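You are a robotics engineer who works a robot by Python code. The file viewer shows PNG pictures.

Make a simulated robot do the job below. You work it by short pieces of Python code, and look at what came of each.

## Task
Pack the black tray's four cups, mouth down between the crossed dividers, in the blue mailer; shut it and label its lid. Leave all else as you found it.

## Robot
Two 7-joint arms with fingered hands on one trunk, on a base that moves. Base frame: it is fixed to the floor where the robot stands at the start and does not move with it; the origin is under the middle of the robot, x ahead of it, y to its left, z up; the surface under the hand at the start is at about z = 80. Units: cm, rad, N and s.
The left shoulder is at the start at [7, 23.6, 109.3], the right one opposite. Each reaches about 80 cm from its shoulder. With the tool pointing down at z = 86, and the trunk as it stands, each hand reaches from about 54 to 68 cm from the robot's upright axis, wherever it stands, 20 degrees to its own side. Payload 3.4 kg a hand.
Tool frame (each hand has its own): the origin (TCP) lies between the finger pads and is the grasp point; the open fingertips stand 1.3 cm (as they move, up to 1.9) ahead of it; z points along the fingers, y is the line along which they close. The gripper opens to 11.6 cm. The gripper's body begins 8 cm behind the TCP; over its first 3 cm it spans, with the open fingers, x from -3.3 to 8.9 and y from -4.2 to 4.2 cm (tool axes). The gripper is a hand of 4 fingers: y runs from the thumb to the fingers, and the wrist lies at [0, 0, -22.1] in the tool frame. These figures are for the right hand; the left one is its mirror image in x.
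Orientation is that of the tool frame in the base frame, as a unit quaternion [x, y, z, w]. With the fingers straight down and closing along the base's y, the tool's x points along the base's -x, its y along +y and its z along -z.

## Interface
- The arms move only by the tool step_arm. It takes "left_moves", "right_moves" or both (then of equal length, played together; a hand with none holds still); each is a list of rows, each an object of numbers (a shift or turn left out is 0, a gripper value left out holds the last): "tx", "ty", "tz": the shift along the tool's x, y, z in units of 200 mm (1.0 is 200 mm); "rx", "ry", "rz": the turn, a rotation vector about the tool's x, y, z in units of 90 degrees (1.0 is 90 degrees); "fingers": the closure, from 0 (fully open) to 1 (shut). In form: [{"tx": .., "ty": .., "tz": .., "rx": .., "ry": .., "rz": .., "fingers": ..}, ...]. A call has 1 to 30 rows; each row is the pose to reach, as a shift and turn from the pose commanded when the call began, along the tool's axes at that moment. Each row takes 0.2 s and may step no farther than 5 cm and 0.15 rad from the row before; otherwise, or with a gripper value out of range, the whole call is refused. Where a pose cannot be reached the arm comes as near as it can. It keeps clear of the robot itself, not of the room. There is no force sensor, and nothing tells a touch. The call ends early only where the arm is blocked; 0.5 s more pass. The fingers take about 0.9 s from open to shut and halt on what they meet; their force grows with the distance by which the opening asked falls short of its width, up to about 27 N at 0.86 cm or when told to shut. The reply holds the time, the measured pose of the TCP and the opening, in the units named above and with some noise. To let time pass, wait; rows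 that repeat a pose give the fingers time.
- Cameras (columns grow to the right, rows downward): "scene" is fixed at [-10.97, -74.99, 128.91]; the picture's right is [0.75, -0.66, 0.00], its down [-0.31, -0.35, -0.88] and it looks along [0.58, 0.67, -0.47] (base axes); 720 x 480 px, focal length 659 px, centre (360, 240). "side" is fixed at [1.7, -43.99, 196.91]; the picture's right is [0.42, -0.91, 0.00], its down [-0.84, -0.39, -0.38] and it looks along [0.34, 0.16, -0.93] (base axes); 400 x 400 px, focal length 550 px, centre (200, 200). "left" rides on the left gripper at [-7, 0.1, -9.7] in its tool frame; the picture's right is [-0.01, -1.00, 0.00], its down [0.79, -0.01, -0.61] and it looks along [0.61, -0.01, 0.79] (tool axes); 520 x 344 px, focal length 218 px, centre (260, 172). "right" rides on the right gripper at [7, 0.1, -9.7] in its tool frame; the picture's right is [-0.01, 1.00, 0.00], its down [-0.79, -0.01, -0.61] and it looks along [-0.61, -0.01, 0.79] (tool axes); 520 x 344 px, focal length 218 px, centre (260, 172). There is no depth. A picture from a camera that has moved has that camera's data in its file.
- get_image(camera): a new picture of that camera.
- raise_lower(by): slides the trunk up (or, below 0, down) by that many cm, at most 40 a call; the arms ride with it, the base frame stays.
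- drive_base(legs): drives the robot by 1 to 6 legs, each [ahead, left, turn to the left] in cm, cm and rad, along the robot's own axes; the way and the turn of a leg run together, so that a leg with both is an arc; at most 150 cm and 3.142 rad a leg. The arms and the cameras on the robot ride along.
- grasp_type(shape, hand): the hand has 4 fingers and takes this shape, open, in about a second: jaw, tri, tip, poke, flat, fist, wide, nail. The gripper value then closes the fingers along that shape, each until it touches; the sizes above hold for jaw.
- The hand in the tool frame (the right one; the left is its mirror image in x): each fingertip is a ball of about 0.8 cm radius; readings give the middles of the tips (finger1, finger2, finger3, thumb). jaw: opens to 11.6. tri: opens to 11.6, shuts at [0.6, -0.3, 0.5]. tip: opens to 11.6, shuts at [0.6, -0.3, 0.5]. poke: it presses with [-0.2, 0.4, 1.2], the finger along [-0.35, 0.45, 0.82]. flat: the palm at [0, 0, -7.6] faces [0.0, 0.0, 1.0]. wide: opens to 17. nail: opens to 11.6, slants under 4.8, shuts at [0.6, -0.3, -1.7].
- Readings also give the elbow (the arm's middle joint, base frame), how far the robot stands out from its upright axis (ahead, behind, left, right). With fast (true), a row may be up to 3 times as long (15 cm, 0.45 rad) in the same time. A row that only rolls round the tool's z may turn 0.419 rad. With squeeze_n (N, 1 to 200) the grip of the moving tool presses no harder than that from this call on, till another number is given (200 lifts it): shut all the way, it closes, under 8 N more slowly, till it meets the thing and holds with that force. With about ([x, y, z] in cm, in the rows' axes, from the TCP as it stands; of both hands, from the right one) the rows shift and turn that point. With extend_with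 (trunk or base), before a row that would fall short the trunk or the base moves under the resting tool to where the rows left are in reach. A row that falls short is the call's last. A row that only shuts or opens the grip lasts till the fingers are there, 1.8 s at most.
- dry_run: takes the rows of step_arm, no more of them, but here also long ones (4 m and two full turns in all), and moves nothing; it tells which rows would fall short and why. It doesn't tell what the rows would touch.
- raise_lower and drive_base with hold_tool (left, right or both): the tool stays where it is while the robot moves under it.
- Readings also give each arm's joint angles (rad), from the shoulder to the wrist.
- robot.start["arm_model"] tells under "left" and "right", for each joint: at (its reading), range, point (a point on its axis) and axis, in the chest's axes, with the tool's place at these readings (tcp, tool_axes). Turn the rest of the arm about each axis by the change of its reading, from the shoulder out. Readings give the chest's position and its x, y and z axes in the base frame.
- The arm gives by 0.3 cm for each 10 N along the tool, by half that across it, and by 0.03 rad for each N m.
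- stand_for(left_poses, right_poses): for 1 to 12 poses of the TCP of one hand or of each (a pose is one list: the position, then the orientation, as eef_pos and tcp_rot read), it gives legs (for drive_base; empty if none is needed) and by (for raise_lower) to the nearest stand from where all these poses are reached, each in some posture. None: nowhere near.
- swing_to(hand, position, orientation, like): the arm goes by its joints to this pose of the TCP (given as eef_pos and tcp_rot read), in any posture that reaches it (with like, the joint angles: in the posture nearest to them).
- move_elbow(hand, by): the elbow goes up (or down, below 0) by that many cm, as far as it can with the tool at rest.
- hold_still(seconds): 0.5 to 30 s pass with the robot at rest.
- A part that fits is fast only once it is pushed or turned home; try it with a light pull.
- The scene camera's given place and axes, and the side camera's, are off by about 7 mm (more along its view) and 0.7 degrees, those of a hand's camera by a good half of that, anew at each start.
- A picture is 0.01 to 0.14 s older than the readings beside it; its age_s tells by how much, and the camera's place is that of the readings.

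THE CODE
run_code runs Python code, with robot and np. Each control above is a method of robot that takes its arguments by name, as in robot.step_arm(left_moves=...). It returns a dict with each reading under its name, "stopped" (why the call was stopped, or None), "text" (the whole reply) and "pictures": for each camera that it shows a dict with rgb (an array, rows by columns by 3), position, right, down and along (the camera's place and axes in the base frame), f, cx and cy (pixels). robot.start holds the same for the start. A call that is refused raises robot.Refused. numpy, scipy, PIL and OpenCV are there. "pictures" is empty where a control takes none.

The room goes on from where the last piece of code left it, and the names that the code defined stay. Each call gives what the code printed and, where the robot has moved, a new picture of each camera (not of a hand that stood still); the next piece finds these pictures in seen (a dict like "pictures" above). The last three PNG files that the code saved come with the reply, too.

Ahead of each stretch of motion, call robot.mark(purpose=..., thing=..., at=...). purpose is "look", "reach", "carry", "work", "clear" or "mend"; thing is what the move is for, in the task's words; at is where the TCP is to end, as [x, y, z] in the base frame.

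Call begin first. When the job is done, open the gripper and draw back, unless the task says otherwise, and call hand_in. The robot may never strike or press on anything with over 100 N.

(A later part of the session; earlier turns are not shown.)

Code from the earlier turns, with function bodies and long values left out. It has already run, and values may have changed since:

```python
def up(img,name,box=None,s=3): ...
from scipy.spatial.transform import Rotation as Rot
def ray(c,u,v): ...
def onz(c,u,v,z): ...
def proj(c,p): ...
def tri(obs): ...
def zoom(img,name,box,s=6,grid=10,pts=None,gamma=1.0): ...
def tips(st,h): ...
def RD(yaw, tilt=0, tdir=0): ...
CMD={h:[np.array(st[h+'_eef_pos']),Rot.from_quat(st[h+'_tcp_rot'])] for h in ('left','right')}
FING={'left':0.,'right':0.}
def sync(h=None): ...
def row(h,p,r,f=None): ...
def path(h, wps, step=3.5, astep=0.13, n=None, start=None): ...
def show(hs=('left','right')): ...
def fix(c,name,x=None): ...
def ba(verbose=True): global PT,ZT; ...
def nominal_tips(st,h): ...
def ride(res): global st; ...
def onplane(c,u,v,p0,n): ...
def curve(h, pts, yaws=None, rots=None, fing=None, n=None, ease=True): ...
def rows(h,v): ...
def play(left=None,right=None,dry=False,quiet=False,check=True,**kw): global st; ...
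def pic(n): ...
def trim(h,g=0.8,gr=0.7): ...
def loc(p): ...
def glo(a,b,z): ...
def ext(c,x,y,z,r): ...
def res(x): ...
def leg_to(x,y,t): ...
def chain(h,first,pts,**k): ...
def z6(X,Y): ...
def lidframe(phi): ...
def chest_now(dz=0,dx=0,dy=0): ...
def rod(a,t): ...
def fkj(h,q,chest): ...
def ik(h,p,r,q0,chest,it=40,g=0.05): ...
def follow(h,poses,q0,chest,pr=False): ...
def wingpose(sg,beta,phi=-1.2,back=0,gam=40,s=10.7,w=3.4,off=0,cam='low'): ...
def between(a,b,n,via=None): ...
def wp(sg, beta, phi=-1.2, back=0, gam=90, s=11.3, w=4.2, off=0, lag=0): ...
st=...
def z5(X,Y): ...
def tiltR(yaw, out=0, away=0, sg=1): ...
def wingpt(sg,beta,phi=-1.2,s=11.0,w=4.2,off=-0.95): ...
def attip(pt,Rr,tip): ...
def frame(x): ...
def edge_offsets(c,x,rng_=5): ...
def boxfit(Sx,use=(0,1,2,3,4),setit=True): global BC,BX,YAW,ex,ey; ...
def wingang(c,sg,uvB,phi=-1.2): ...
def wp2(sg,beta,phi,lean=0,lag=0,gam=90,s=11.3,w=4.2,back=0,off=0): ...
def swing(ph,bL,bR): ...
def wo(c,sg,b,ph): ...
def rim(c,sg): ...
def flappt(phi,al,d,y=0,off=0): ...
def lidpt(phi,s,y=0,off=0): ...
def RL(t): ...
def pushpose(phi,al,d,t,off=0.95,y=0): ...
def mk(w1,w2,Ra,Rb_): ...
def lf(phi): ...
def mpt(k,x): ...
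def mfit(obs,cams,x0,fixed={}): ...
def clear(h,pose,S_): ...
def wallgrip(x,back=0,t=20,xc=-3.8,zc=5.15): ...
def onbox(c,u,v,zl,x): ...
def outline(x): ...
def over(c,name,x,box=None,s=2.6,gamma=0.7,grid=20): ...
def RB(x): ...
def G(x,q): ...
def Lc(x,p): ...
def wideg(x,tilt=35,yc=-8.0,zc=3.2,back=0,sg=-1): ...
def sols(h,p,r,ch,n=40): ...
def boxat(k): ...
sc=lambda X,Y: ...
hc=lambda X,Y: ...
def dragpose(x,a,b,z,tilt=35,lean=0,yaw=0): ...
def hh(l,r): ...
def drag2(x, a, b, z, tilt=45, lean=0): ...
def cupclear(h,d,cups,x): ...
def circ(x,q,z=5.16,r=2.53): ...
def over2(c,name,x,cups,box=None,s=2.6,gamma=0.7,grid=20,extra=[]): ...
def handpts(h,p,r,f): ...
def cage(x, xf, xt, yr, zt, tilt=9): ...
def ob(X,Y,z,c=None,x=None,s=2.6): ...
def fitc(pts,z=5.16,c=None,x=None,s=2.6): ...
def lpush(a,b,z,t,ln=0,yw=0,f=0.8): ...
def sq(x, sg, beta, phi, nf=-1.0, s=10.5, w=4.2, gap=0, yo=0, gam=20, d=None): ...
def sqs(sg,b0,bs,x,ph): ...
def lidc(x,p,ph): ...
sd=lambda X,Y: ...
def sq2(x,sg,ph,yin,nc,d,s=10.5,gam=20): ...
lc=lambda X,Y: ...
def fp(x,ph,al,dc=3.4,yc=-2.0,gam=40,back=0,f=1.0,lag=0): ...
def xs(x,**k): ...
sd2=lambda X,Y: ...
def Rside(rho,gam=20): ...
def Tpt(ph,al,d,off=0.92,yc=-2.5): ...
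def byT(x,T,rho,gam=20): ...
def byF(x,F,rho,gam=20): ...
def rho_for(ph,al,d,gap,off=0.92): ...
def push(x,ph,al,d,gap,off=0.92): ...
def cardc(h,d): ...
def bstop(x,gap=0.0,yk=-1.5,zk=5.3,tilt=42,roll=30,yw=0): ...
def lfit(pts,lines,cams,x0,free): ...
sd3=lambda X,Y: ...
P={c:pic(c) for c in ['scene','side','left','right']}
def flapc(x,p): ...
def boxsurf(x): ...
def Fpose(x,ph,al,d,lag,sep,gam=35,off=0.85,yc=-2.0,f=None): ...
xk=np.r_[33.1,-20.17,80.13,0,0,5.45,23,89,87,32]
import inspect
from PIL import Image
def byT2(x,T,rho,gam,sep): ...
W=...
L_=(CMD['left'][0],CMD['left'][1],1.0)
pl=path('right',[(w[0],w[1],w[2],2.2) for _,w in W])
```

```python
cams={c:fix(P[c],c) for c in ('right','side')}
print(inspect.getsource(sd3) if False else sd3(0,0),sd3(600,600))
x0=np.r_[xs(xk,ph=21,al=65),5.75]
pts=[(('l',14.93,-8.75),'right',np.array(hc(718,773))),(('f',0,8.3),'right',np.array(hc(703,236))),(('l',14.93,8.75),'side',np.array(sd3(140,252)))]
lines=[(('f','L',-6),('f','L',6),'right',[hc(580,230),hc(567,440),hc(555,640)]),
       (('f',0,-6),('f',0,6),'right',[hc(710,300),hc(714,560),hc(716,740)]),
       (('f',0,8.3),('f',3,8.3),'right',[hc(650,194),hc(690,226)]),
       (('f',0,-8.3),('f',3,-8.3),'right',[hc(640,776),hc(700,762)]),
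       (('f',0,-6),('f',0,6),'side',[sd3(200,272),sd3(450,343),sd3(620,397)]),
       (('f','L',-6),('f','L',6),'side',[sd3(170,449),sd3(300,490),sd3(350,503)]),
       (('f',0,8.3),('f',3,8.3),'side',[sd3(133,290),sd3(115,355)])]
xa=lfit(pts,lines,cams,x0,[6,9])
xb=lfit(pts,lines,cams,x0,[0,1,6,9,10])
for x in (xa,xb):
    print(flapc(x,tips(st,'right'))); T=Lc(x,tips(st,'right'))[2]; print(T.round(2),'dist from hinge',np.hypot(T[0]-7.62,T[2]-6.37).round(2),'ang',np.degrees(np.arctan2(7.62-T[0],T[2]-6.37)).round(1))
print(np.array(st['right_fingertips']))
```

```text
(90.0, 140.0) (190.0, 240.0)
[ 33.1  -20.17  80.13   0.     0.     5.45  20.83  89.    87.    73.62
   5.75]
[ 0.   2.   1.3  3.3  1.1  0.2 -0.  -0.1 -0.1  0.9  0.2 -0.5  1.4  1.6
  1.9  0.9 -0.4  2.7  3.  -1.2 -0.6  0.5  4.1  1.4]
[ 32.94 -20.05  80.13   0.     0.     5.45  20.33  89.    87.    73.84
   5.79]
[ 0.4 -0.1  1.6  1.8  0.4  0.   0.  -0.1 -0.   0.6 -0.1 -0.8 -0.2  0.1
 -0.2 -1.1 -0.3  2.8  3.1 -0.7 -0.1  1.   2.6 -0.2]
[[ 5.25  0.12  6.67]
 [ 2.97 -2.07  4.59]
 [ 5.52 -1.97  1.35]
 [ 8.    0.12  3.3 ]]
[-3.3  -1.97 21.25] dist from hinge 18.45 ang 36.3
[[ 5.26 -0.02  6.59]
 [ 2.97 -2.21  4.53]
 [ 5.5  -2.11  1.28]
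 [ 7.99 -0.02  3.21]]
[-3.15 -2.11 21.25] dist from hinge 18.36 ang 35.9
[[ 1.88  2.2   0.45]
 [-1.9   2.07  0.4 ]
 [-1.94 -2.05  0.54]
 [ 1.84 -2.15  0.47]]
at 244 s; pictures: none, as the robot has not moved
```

```python
cc=fix(P['right'],'right'); T=tips(st,'right'); uv=proj(cc,T); print(uv*2.6, (T-cc['position'])@cc['along'])
pts_=[]
for t,u_ in zip(T,uv):
    rr=0.8*218/((t-cc['position'])@cc['along'])
    pts_+=[u_+rr*np.array([np.cos(a),np.sin(a)]) for a in np.linspace(0,6.28,16)]
fl=[mpt(('f',5.77,y),xb) for y in np.linspace(-6,6,13)]+[mpt(('f',0,y),xb) for y in np.linspace(-8.3,8.3,13)]
zoom(P['right'],'a.png',(170,90,350,260),6.5,10,pts=np.vstack([pts_,proj(cc,np.array(fl))]),gamma=0.7)
```

```text
[[834.50849516 328.62951043]
 [800.53521645 489.99838506]
 [611.82278821 487.43593133]
 [589.92256991 331.14653338]] [10.03984075 12.29758937 12.46442221 10.11311188]
at 244 s; pictures: a.png
```

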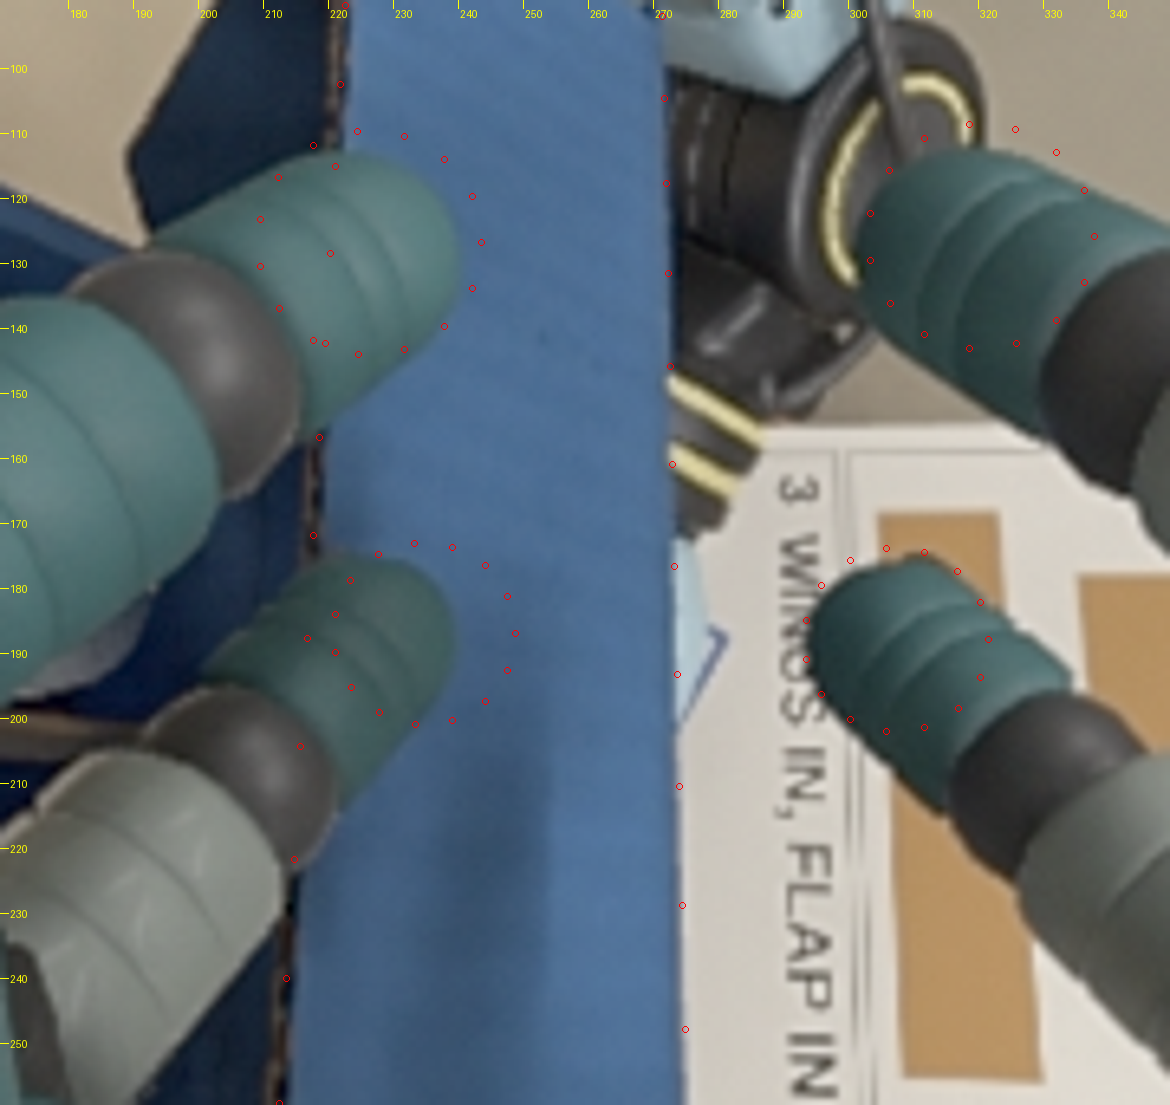

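```python
r_=robot.get_image(camera='right'); print(r_['text'][:1500]); print(list(r_.keys()))
Image.fromarray(seen['right']['rgb'] if 'right' in seen else r_['pictures']['right']['rgb']).crop((170,90,350,260)).resize((900,850)).save('a.png')
```

```text
taken
['stopped', 'text', 'taken', 'pictures']
at 244 s; pictures: a.png
```

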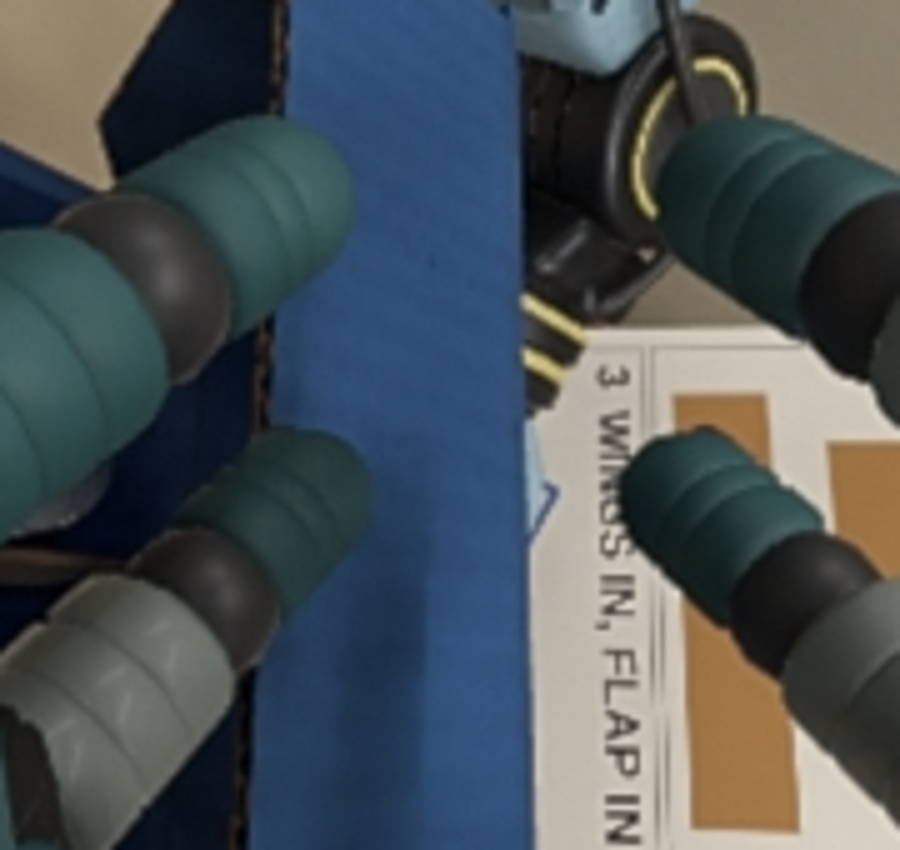

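```python
P['right']=pic('right')
zoom(P['right'],'a.png',(170,90,350,260),6.5,10,pts=np.vstack([pts_,proj(cc,np.array(fl))]),gamma=0.7)
print(P['right']['position'],seen['right']['position'])
```

```text
[ 20.97 -26.76 110.57] [ 20.97 -26.77 110.57]
at 244 s; pictures: a.png
```

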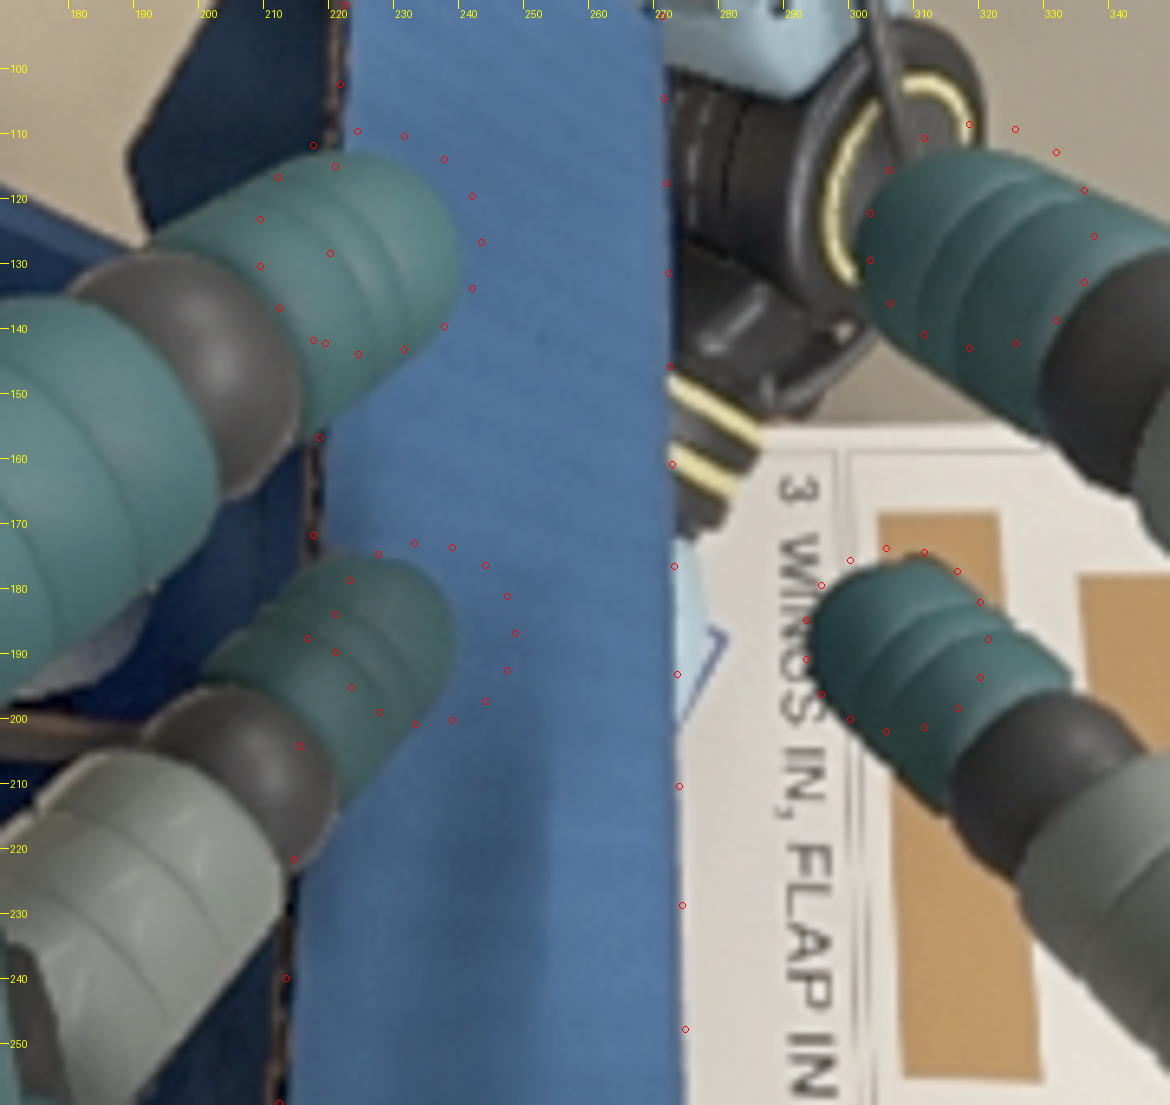

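```python
xk=xs(xb[:10].copy(),ph=20,al=74); xk[:2]=[33.02,-20.1]
SEP2=5.2
W=[((19,82),byT2(xk,Tpt(19,82,5.0,0.95,-2),54,35,SEP2)),
   ((19,93),byT2(xk,Tpt(19,93,4.4,0.95,-2),52,35,SEP2)),
   ((20,103),byT2(xk,Tpt(20,103,3.7,0.92,-2),50,35,SEP2))]
for (ph,al),w in W:
    print(ph,al,w[0].round(1),round(w[2],2),clear('right',w,boxsurf(xs(xk,ph=ph,al=al))),hh(L_,w))
for ph in (30,40,50,60,68,72,76):
    w=byT2(xk,Tpt(ph,102,3.4,0.92,-2),50,35,SEP2)
    print(ph,w[0].round(1),clear('right',w,boxsurf(xs(xk,ph=ph,al=102))),hh(L_,w), 'lowest', (handpts('right',*w)[0][:,2]-handpts('right',*w)[1]).min().round(1))
pl=path('right',[(w[0],w[1],w[2],0.9) for _,w in W]); print(len(pl),[p_[0].round(1) for p_ in pl])
robot.mark(purpose="work",thing="fold the mailer's front flap",at=[float(v) for v in W[-1][1][0]])
play(right=pl)
print(np.array(st['right_fingertips']))
```

```text
19 82 [ 30.9 -21.6 103.8] 0.69 {'lid': 4.1, 'flap': 0.2, 'Lw': 10.2, 'Rw': 5.6, 'front': 13.2, 'back': 16.4, 'Lwall': 17.2, 'Rwall': 13.4} 9.4
19 93 [ 31.7 -21.5 103. ] 0.69 {'lid': 3.0, 'flap': 0.2, 'Lw': 9.6, 'Rw': 4.8, 'front': 12.7, 'back': 15.4, 'Lwall': 16.7, 'Rwall': 12.8} 8.5
20 103 [ 32.3 -21.4 102.4] 0.69 {'lid': 2.2, 'flap': 0.1, 'Lw': 9.2, 'Rw': 4.2, 'front': 12.4, 'back': 14.6, 'Lwall': 16.2, 'Rwall': 12.4} 7.7
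30 [ 30.5 -21.6 101. ] {'lid': 1.8, 'flap': 0.2, 'Lw': 9.2, 'Rw': 4.5, 'front': 10.6, 'back': 14.7, 'Lwall': 15.2, 'Rwall': 11.0} 7.9 lowest 97.0
40 [ 28.7 -21.8  99. ] {'lid': 1.3, 'flap': 0.2, 'Lw': 9.1, 'Rw': 4.7, 'front': 8.5, 'back': 14.7, 'Lwall': 13.7, 'Rwall': 9.1} 8.3 lowest 95.0
50 [ 27.2 -21.9  96.7] {'lid': 0.9, 'flap': 0.2, 'Lw': 8.8, 'Rw': 4.4, 'front': 6.3, 'back': 14.4, 'Lwall': 12.0, 'Rwall': 7.1} 8.9 lowest 92.7
60 [ 26.2 -22.   94.2] {'lid': 0.8, 'flap': 0.2, 'Lw': 8.5, 'Rw': 3.9, 'front': 3.8, 'back': 13.5, 'Lwall': 10.6, 'Rwall': 5.4} 9.6 lowest 90.1
68 [ 25.7 -22.1  92.1] {'lid': 0.6, 'flap': 0.2, 'Lw': 8.4, 'Rw': 3.5, 'front': 1.6, 'back': 12.8, 'Lwall': 9.6, 'Rwall': 4.3} 10.3 lowest 88.0
72 [ 25.6 -22.1  91. ] {'lid': 0.5, 'flap': 0.2, 'Lw': 8.3, 'Rw': 3.4, 'front': 0.5, 'back': 12.4, 'Lwall': 9.2, 'Rwall': 3.9} 10.7 lowest 87.0
76 [ 25.6 -22.1  89.9] {'lid': 0.4, 'flap': 0.2, 'Lw': 8.2, 'Rw': 3.2, 'front': -0.5, 'back': 12.1, 'Lwall': 8.9, 'Rwall': 3.5} 11.1 lowest 85.9
6 [array([ 30.3, -21.7, 103.9]), array([ 30.9, -21.6, 103.8]), array([ 31.3, -21.5, 103.4]), array([ 31.7, -21.5, 103. ]), array([ 32. , -21.5, 102.7]), array([ 32.3, -21.4, 102.4])]
right pos [32.45, -21.46, 102.6] err [ 0.1  -0.04  0.17] rerr [0.1 0.2 0. ] open 3.55 q [1.072, 1.059, -1.436, 2.248, 0.941, -0.304, 0.874] elbow [12.51, -68.2, 114.55]
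t 246.3 stopped None base [-12.15, -23.69, 0.074] chest [-11.6, -23.78, 121.64]
[[ 1.91  2.6   0.55]
 [-1.86  2.61  0.51]
 [-1.89 -2.55  0.44]
 [ 1.81 -2.58  0.5 ]]
at 246 s; pictures: scene, right, side
```

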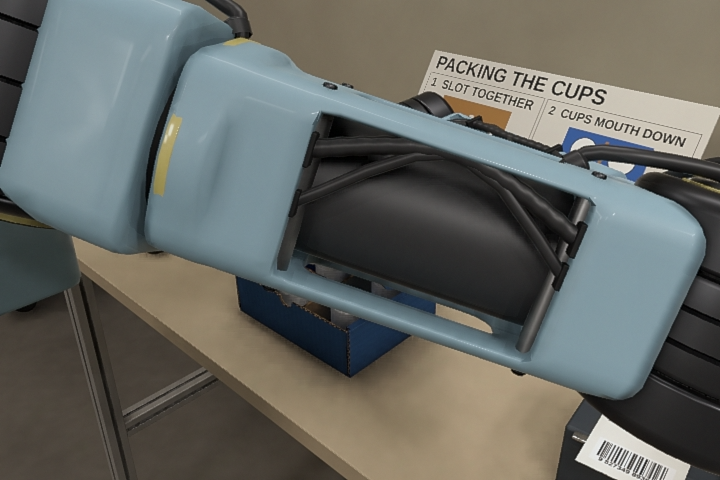

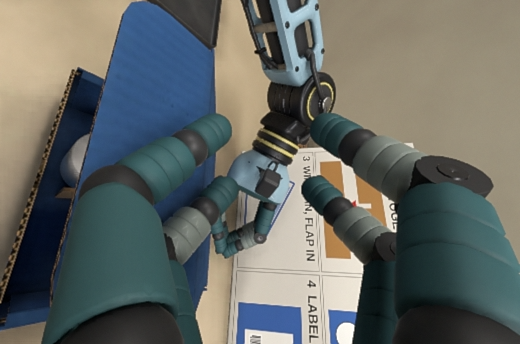

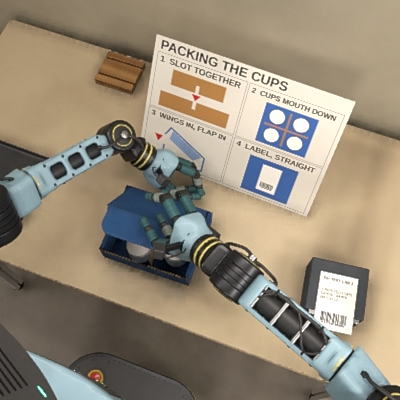

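```python
for n in ['side','right']: P[n]=pic(n)
xt=xs(xk,ph=36,al=38)
over2('right','a.png',xt,[],s=2.6)
over2('side','b.png',xt,[],box=(90,140,250,280),s=6,grid=10)
print(flapc(xt,tips(st,'right')))
```

```text
[[ 0.74  0.24  6.88]
 [-2.06 -1.95  5.63]
 [ 0.07 -2.02  0.93]
 [ 2.82  0.15  2.13]]
at 246 s; pictures: a.png, b.png
```

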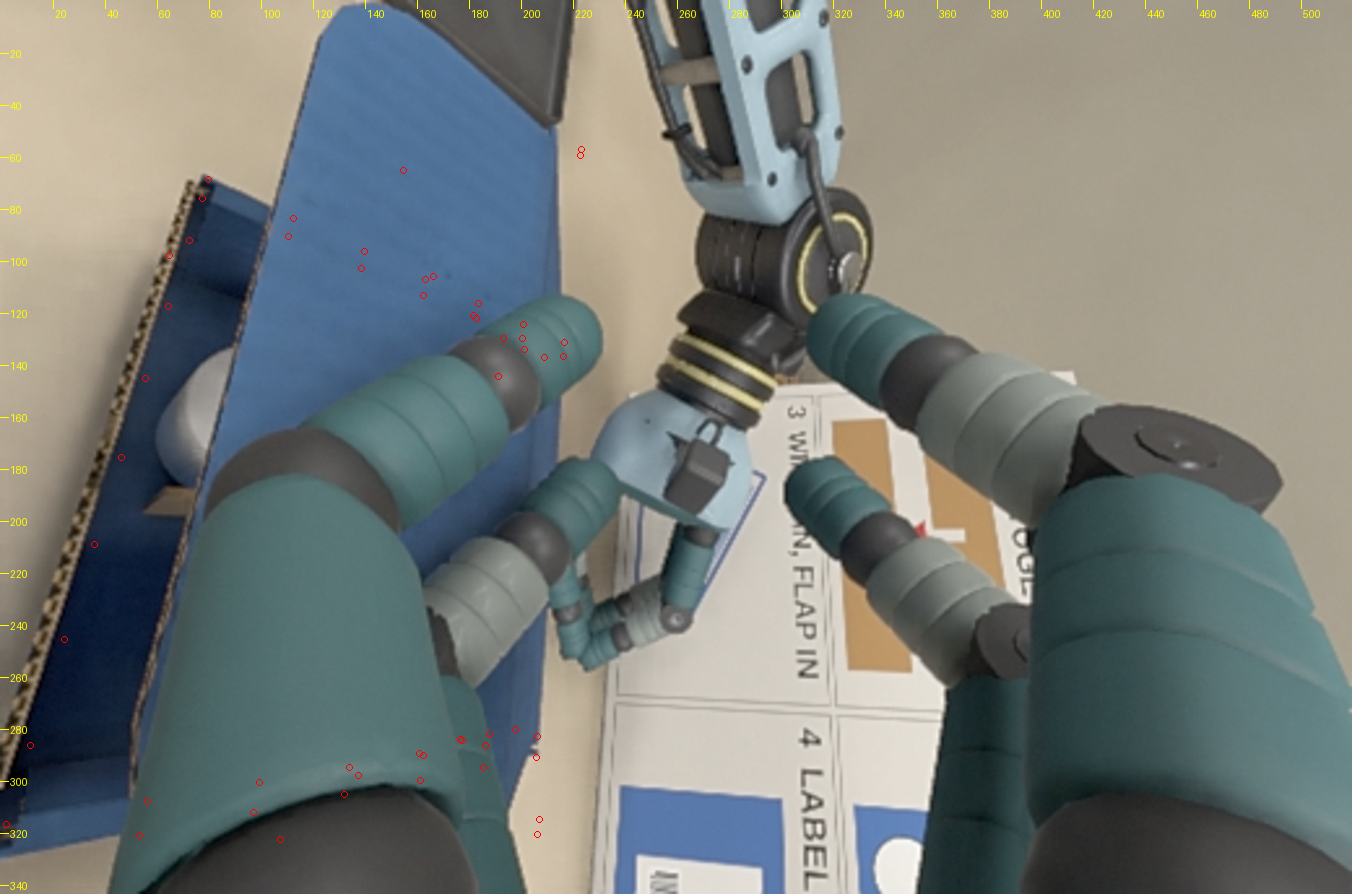

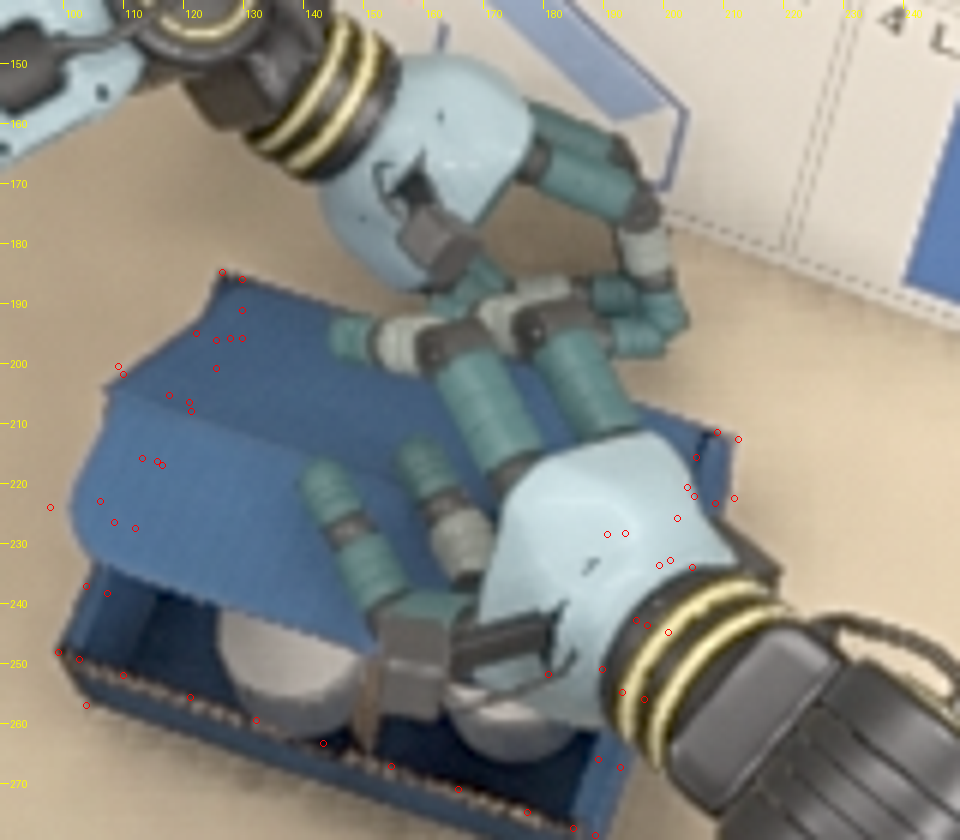

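```python
cams={c:fix(P[c],c) for c in ('right','side')}
x0=np.r_[xs(xk,ph=38,al=55),5.75]
pts=[(('l',14.93,-8.75),'right',np.array(hc(533,752))),(('l',14.93,8.75),'right',np.array(hc(552,122))),(('l',14.93,8.75),'side',np.array(sd3(103,388)))]
lines=[(('f','L',-6),('f','L',6),'right',[hc(305,90),hc(240,320),hc(147,660)]),
       (('f',0,8.3),('f',3,8.3),'right',[hc(420,26),hc(520,108)]),
       (('f',0,-6),('f',0,6),'side',[sd3(200,413),sd3(385,465)]),
       (('f','L',-6),('f','L',6),'side',[sd3(120,570),sd3(250,612),sd3(350,645)])]
xa=lfit(pts,lines,cams,x0,[6,9])
xb=lfit(pts,lines,cams,x0,[0,1,6,9,10])
for x in (xa,xb):
    print(flapc(x,tips(st,'right')),clear('right',(np.array(st['right_eef_pos']),Rot.from_quat(st['right_tcp_rot']),FING['right']),boxsurf(x)))
```

```text
[ 33.02 -20.1   80.13   0.     0.     5.45  39.01  89.    87.    46.61
   5.75]
[-14.3  37.3   1.1   4.1   0.5   0.8  -1.   -2.8  -4.1   1.    2.3   3.5
   6.4   1.9   2.5   2.7]
[ 34.53 -18.5   80.13   0.     0.     5.45  43.83  89.    87.    45.18
   6.35]
[-8.9  0.3  3.   1.4 -4.3 -3.   0.7 -0.7 -1.6 -0.2 -0.7 -0.9  1.9  4.
  4.5  4.8]
[[-1.24  0.24  7.41]
 [-3.73 -1.95  5.62]
 [-0.71 -2.02  1.45]
 [ 1.75  0.15  3.18]] {'lid': 0.9, 'flap': 0.3, 'Lw': 8.9, 'Rw': 3.4, 'front': 12.6, 'back': 14.7, 'Lwall': 16.4, 'Rwall': 12.5}
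[[-0.94 -1.2   8.14]
 [-3.33 -3.39  6.21]
 [-0.06 -3.46  2.22]
 [ 2.28 -1.3   4.09]] {'lid': 1.6, 'flap': 1.3, 'Lw': 10.6, 'Rw': 3.7, 'front': 12.3, 'back': 15.7, 'Lwall': 17.4, 'Rwall': 12.2}
at 246 s; pictures: none, as the robot has not moved
```

```python
print(Lc(xk,tips(st,'right')).round(2))
W=[byT2(xk,np.array([-1.7,-2,22.8]),54,35,SEP2),byT2(xk,np.array([-4.8,-2,24.0]),60,35,SEP2)]
pl=curve('right',[w[0] for w in W],rots=[(0,W[0][1]),(1,W[1][1])],n=5)
for p_ in pl: print(p_[0].round(1),clear('right',p_,{k:v for k,v in boxsurf(xs(xk,ph=23,al=45)).items() if k in('lid','flap','Rw')}))
robot.mark(purpose="mend",thing="mailer's front flap, which slipped from under the thumb",at=[float(v) for v in W[-1][0]])
play(right=pl)
```

```text
[[ 0.02  0.24 25.27]
 [ 2.38 -1.95 23.29]
 [-0.96 -2.02 19.36]
 [-3.28  0.15 21.27]]
[ 32.2 -21.4 103.9] {'lid': 2.3, 'flap': -0.5, 'Rw': 5.0}
[ 31.9 -21.5 105.4] {'lid': 3.2, 'flap': -0.6, 'Rw': 6.1}
[ 31.  -21.6 106.5] {'lid': 4.4, 'flap': 0.2, 'Rw': 7.2}
[ 29.6 -21.7 107.1] {'lid': 5.8, 'flap': 0.7, 'Rw': 8.3}
[ 28.1 -21.8 107.3] {'lid': 7.0, 'flap': 1.3, 'Rw': 9.3}
right pos [28.16, -21.92, 107.41] err [ 0.05 -0.09  0.13] rerr [ 0.1 -0.  -0.2] open 3.58 q [0.888, 1.161, -1.225, 2.494, 0.571, -0.394, 1.084] elbow [9.34, -69.83, 114.0]
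t 247.9 stopped None base [-12.15, -23.69, 0.074] chest [-11.6, -23.79, 121.64]
at 248 s; pictures: scene, right, side
```

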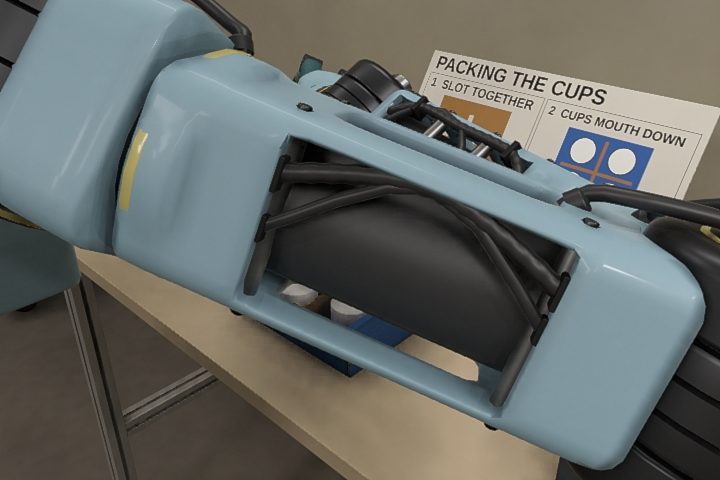

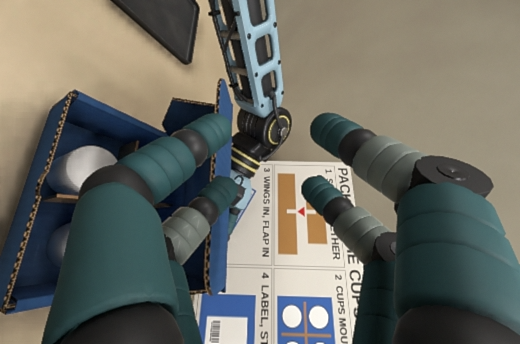

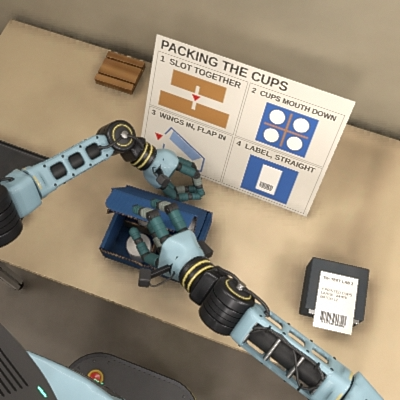

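```python
for n in ['side','right']: P[n]=pic(n)
xt=xs(xk,ph=24,al=45)
over2('right','a.png',xt,[],s=2.6)
over2('side','b.png',xt,[],box=(90,140,250,280),s=6,grid=10)
print(flapc(xt,tips(st,'right')))
```

```text
[[ 9.55  0.19  7.2 ]
 [ 6.53 -2.01  6.73]
 [ 7.3  -2.06  1.52]
 [10.31  0.11  2.08]]
at 248 s; pictures: a.png, b.png
```

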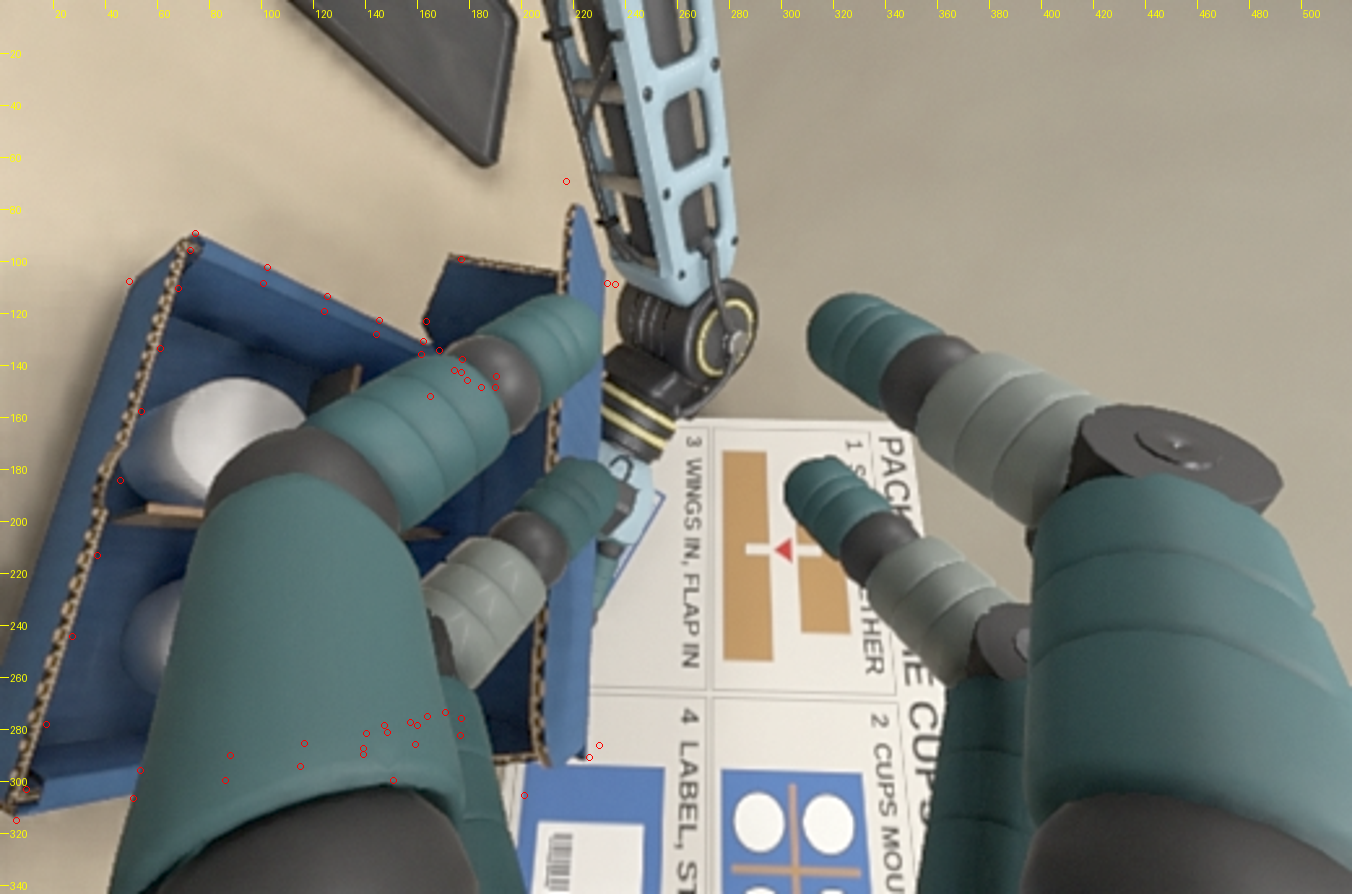

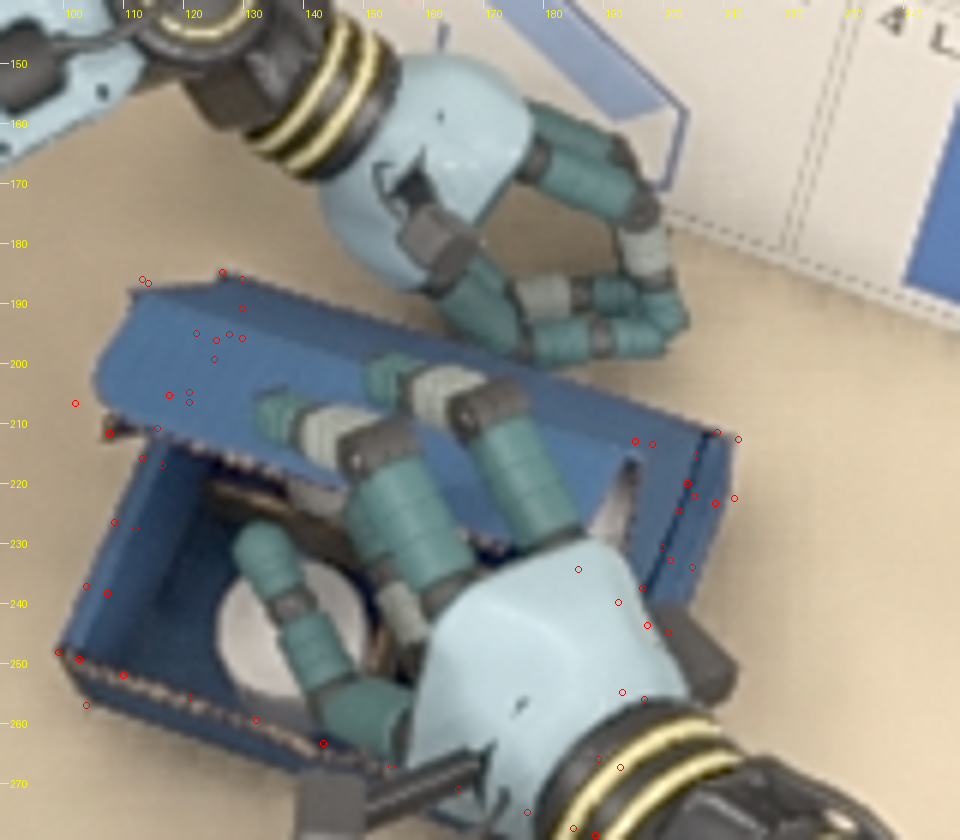

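```python
cams={c:fix(P[c],c) for c in ('right','side')}
x0=np.r_[xs(xk,ph=26,al=40),5.75]
pts=[(('l',14.93,8.75),'side',np.array(sd3(133,293)))]
lines=[(('f','L',-6),('f','L',6),'right',[hc(562,290),hc(552,450),hc(537,700)]),
       (('f',0,-6),('f',0,6),'right',[hc(597,400),hc(586,700)]),
       (('f','L',-6),('f','L',6),'side',[sd3(180,445),sd3(300,483),sd3(520,551)])]
xa=lfit(pts,lines,cams,x0,[6,9])
xk=xa[:10].copy(); ph0,al0=xk[6],xk[9]
print(flapc(xk,tips(st,'right')))
W=[byT2(xk,Tpt(ph0,al0,7.7,-0.8,-2),63,35,SEP2),byT2(xk,Tpt(ph0,al0,6.6,-2.5,-2),ph0+al0,35,SEP2),Fpose(xk,ph0,al0,4.7,0,SEP2,off=SEP2/2)]
pl=curve('right',[w[0] for w in W],rots=[(i,w[1]) for i,w in enumerate(W)],n=5)
for p_ in pl: print(p_[0].round(1),clear('right',p_,{k:v for k,v in boxsurf(xk).items() if k in('lid','flap','Rw')}))
play(right=pl,dry=True)
```

```text
[ 33.02 -20.1   80.13   0.     0.     5.45  26.07  89.    87.    35.89
   5.75]
[-0.3  0.3 -0.5 -0.3  0.3 -0.6  0.  -0.3  0.2  1.7]
[[10.04  0.19  6.41]
 [ 6.98 -2.01  6.31]
 [ 7.1  -2.06  1.04]
 [10.16  0.11  1.23]]
[ 27.1 -21.9 106.7] {'lid': 7.1, 'flap': 1.2, 'Rw': 9.4}
[ 26.6 -22.  105.6] {'lid': 7.0, 'flap': 1.3, 'Rw': 8.9}
[ 26.8 -22.  104.4] {'lid': 6.5, 'flap': 1.6, 'Rw': 8.1}
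[ 27.4 -21.9 103.4] {'lid': 5.8, 'flap': 1.7, 'Rw': 7.1}
[ 28.5 -21.8 103. ] {'lid': 4.7, 'flap': 1.8, 'Rw': 6.1}
every row is in reach
right fingertips at the last pose, as now bent (base frame): [[28.4, -20.3, 105.9], [31.4, -22.2, 104.4], [29.0, -22.4, 99.8], [26.1, -20.6, 101.2]]
at 248 s; pictures: scene, side
```

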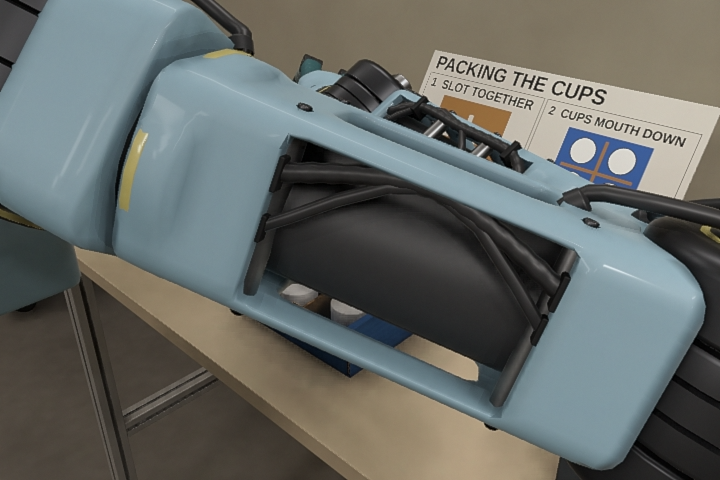

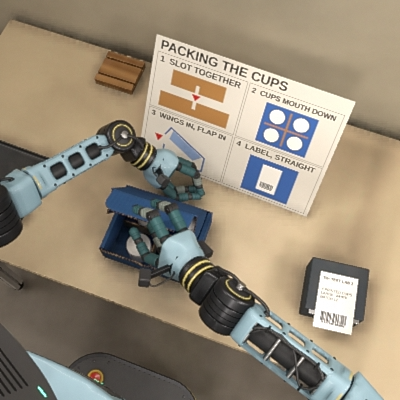

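```python
last=pl[-1]
robot.mark(purpose="reach",thing="mailer's front flap",at=[float(v) for v in last[0]])
play(right=pl+[(last[0],last[1],1.0)],squeeze_n=20)
print(np.array(st['right_fingertips'])); print(flapc(xk,tips(st,'right')))
```

```text
right pos [28.44, -21.87, 102.72] err [-0.04 -0.08 -0.24] rerr [-0.2  0.  -0.1] open 0.0 q [0.712, 1.117, -1.22, 2.412, 0.353, -0.312, 1.098] elbow [8.62, -69.51, 111.52]
t 251.1 stopped None base [-12.15, -23.69, 0.074] chest [-11.58, -23.77, 121.64]
[[ 1.83  0.83  0.41]
 [-1.88  0.8   0.41]
 [-1.93 -0.54  0.41]
 [ 1.81 -0.43  0.47]]
[[ 7.69  0.06  0.59]
 [ 4.65 -2.07  0.56]
 [ 4.61 -2.1  -0.78]
 [ 7.64  0.1  -0.67]]
at 251 s; pictures: scene, right, side
```

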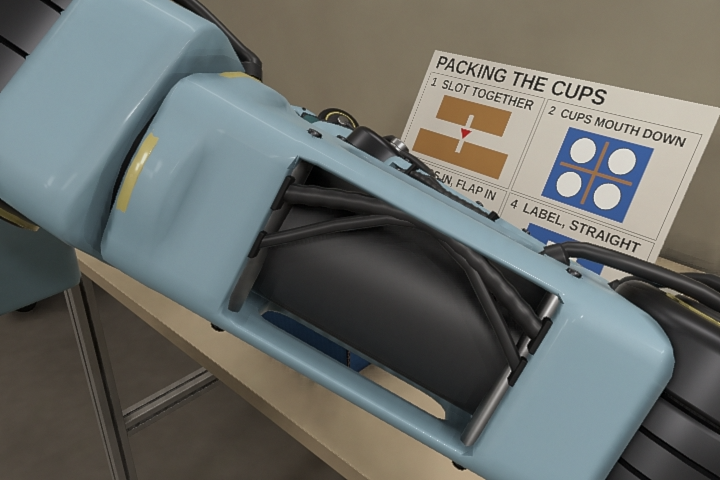

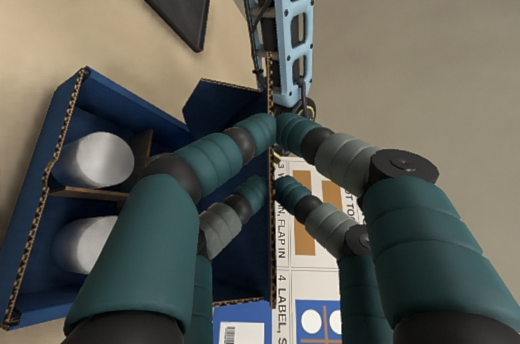

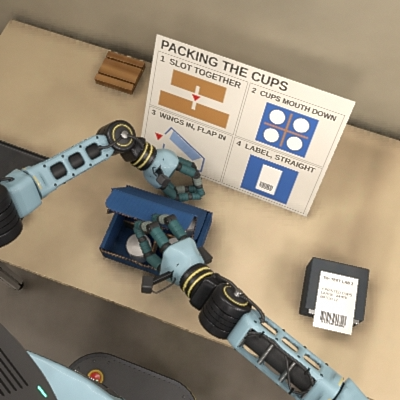

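```python
def seq(states,prev,x=None,maxa=7.0,maxd=1.6,pinch=False,off=0.85,gam=35):
    out=[];S_=[]; x=xk if x is None else x
    for s in states:
        a=np.array(prev,float); b=np.array(s,float)
        pa=Fpose(x,*a,gam=gam,off=off); pb=Fpose(x,*b,gam=gam,off=off)
        k=max(1,int(np.ceil(np.degrees((pa[1].inv()*pb[1]).magnitude())/maxa-1e-6)),int(np.ceil(np.linalg.norm(pa[0]-pb[0])/maxd-1e-6)))
        for i in range(1,k+1):
            v=a+(b-a)*i/k; out.append(Fpose(x,*v,gam=gam,off=off,f=1.0 if pinch else None)); S_.append(v)
        prev=s
    return out,S_
s0=(26,36,4.7,0,1.4)
pl,SS=seq([(25,63,4.7,0,1.4),(24,85,4.6,8,1.42),(23,106,4.45,22,1.5)],s0,pinch=True,off=0.72)
for p_,s in zip(pl,SS): print(s.round(1),p_[0].round(1),clear('right',p_,{k:v for k,v in boxsurf(xs(xk,ph=s[0],al=s[1])).items() if k in('lid','flap','Rw','front','Rwall')}))
w,j,e,qs=follow('right',pl,np.array(st['right_joint angles']),chest_now()); print(w,j,e); print(np.array(qs).round(2))
play(right=pl,dry=True)
```

```text
[25.8 42.8  4.7  0.   1.4] [ 28.3 -21.8 102.3] {'lid': 4.1, 'flap': -0.3, 'Rw': 5.6, 'front': 11.5, 'Rwall': 12.0}
[25.5 49.5  4.7  0.   1.4] [ 28.1 -21.8 101.7] {'lid': 4.1, 'flap': -0.3, 'Rw': 5.0, 'front': 10.6, 'Rwall': 11.1}
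[25.2 56.2  4.7  0.   1.4] [ 28.  -21.8 101. ] {'lid': 4.0, 'flap': -0.3, 'Rw': 4.5, 'front': 9.8, 'Rwall': 10.3}
[25.  63.   4.7  0.   1.4] [ 28.  -21.8 100.3] {'lid': 4.0, 'flap': -0.3, 'Rw': 3.9, 'front': 9.1, 'Rwall': 9.5}
[24.5 74.   4.6  4.   1.4] [ 28.1 -21.8  99.3] {'lid': 4.0, 'flap': -0.3, 'Rw': 3.4, 'front': 7.6, 'Rwall': 8.2}
[24.  85.   4.6  8.   1.4] [ 28.5 -21.8  98.3] {'lid': 3.9, 'flap': -0.3, 'Rw': 2.9, 'front': 6.2, 'Rwall': 6.7}
[23.5 95.5  4.5 15.   1.5] [ 29.  -21.7  97.5] {'lid': 3.8, 'flap': -0.3, 'Rw': 2.8, 'front': 5.3, 'Rwall': 5.6}
[ 23.  106.    4.4  22.    1.5] [ 29.5 -21.7  96.8] {'lid': 3.7, 'flap': -0.3, 'Rw': 2.5, 'front': 4.3, 'Rwall': 4.4}
0.12 4 0.0
[[ 0.54  1.1  -1.12  2.39  0.14 -0.25  1.11]
 [ 0.36  1.06 -1.01  2.37 -0.05 -0.19  1.1 ]
 [ 0.18  0.99 -0.89  2.33 -0.21 -0.11  1.06]
 [ 0.04  0.91 -0.78  2.27 -0.34 -0.01  0.99]
 [-0.08  0.81 -0.69  2.19 -0.43  0.11  0.9 ]
 [-0.14  0.7  -0.62  2.1  -0.48  0.25  0.78]
 [-0.15  0.65 -0.6   2.04 -0.48  0.33  0.72]
 [-0.14  0.6  -0.59  1.97 -0.48  0.4   0.65]]
every row is in reach
right fingertips at the last pose, as now bent (base frame): [[27.9, -20.4, 97.1], [31.1, -22.3, 98.1], [31.5, -22.3, 96.7], [28.3, -20.5, 96.1]]
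at 251 s; pictures: scene, side
```

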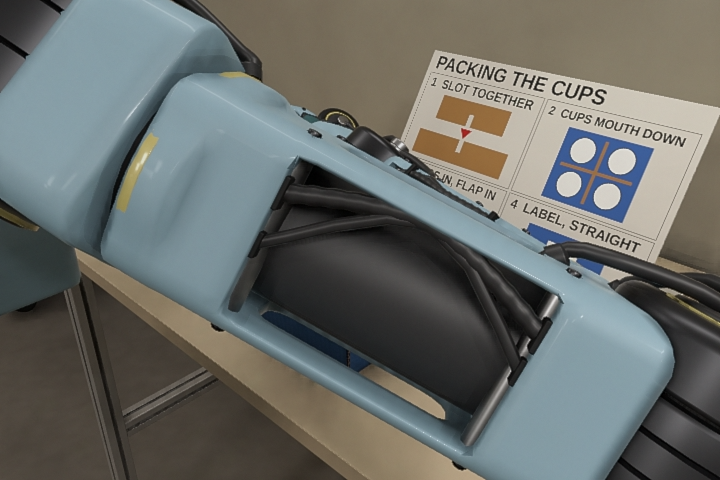

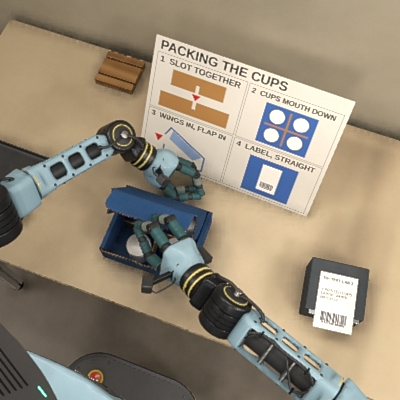

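```python
robot.mark(purpose="work",thing="fold the mailer's front flap",at=[float(v) for v in pl[-1][0]])
play(right=pl)
xt=xs(xk,ph=23,al=106)
print(np.array(st['right_fingertips'])); print(flapc(xt,tips(st,'right')))
for n in ['side','right']: P[n]=pic(n)
over2('right','a.png',xt,[],s=2.6)
over2('side','b.png',xt,[],box=(90,140,250,280),s=6,grid=10)
```

```text
right pos [29.4, -21.72, 96.73] err [-0.13 -0.03 -0.03] rerr [ 0.  -0.4 -0. ] open 0.0 q [-0.161, 0.588, -0.576, 1.969, -0.515, 0.407, 0.661] elbow [-3.57, -60.61, 98.13]
t 253.3 stopped None base [-12.15, -23.69, 0.074] chest [-11.72, -23.82, 121.8]
[[ 1.96  0.66  0.36]
 [-1.82  0.78  0.39]
 [-1.93 -0.54  0.41]
 [ 1.85 -0.29  0.46]]
[[ 7.58  0.15  1.89]
 [ 4.64 -1.99  0.85]
 [ 5.03 -2.04 -0.41]
 [ 7.79  0.17  0.95]]
at 253 s; pictures: scene, right, side, a.png, b.png
```

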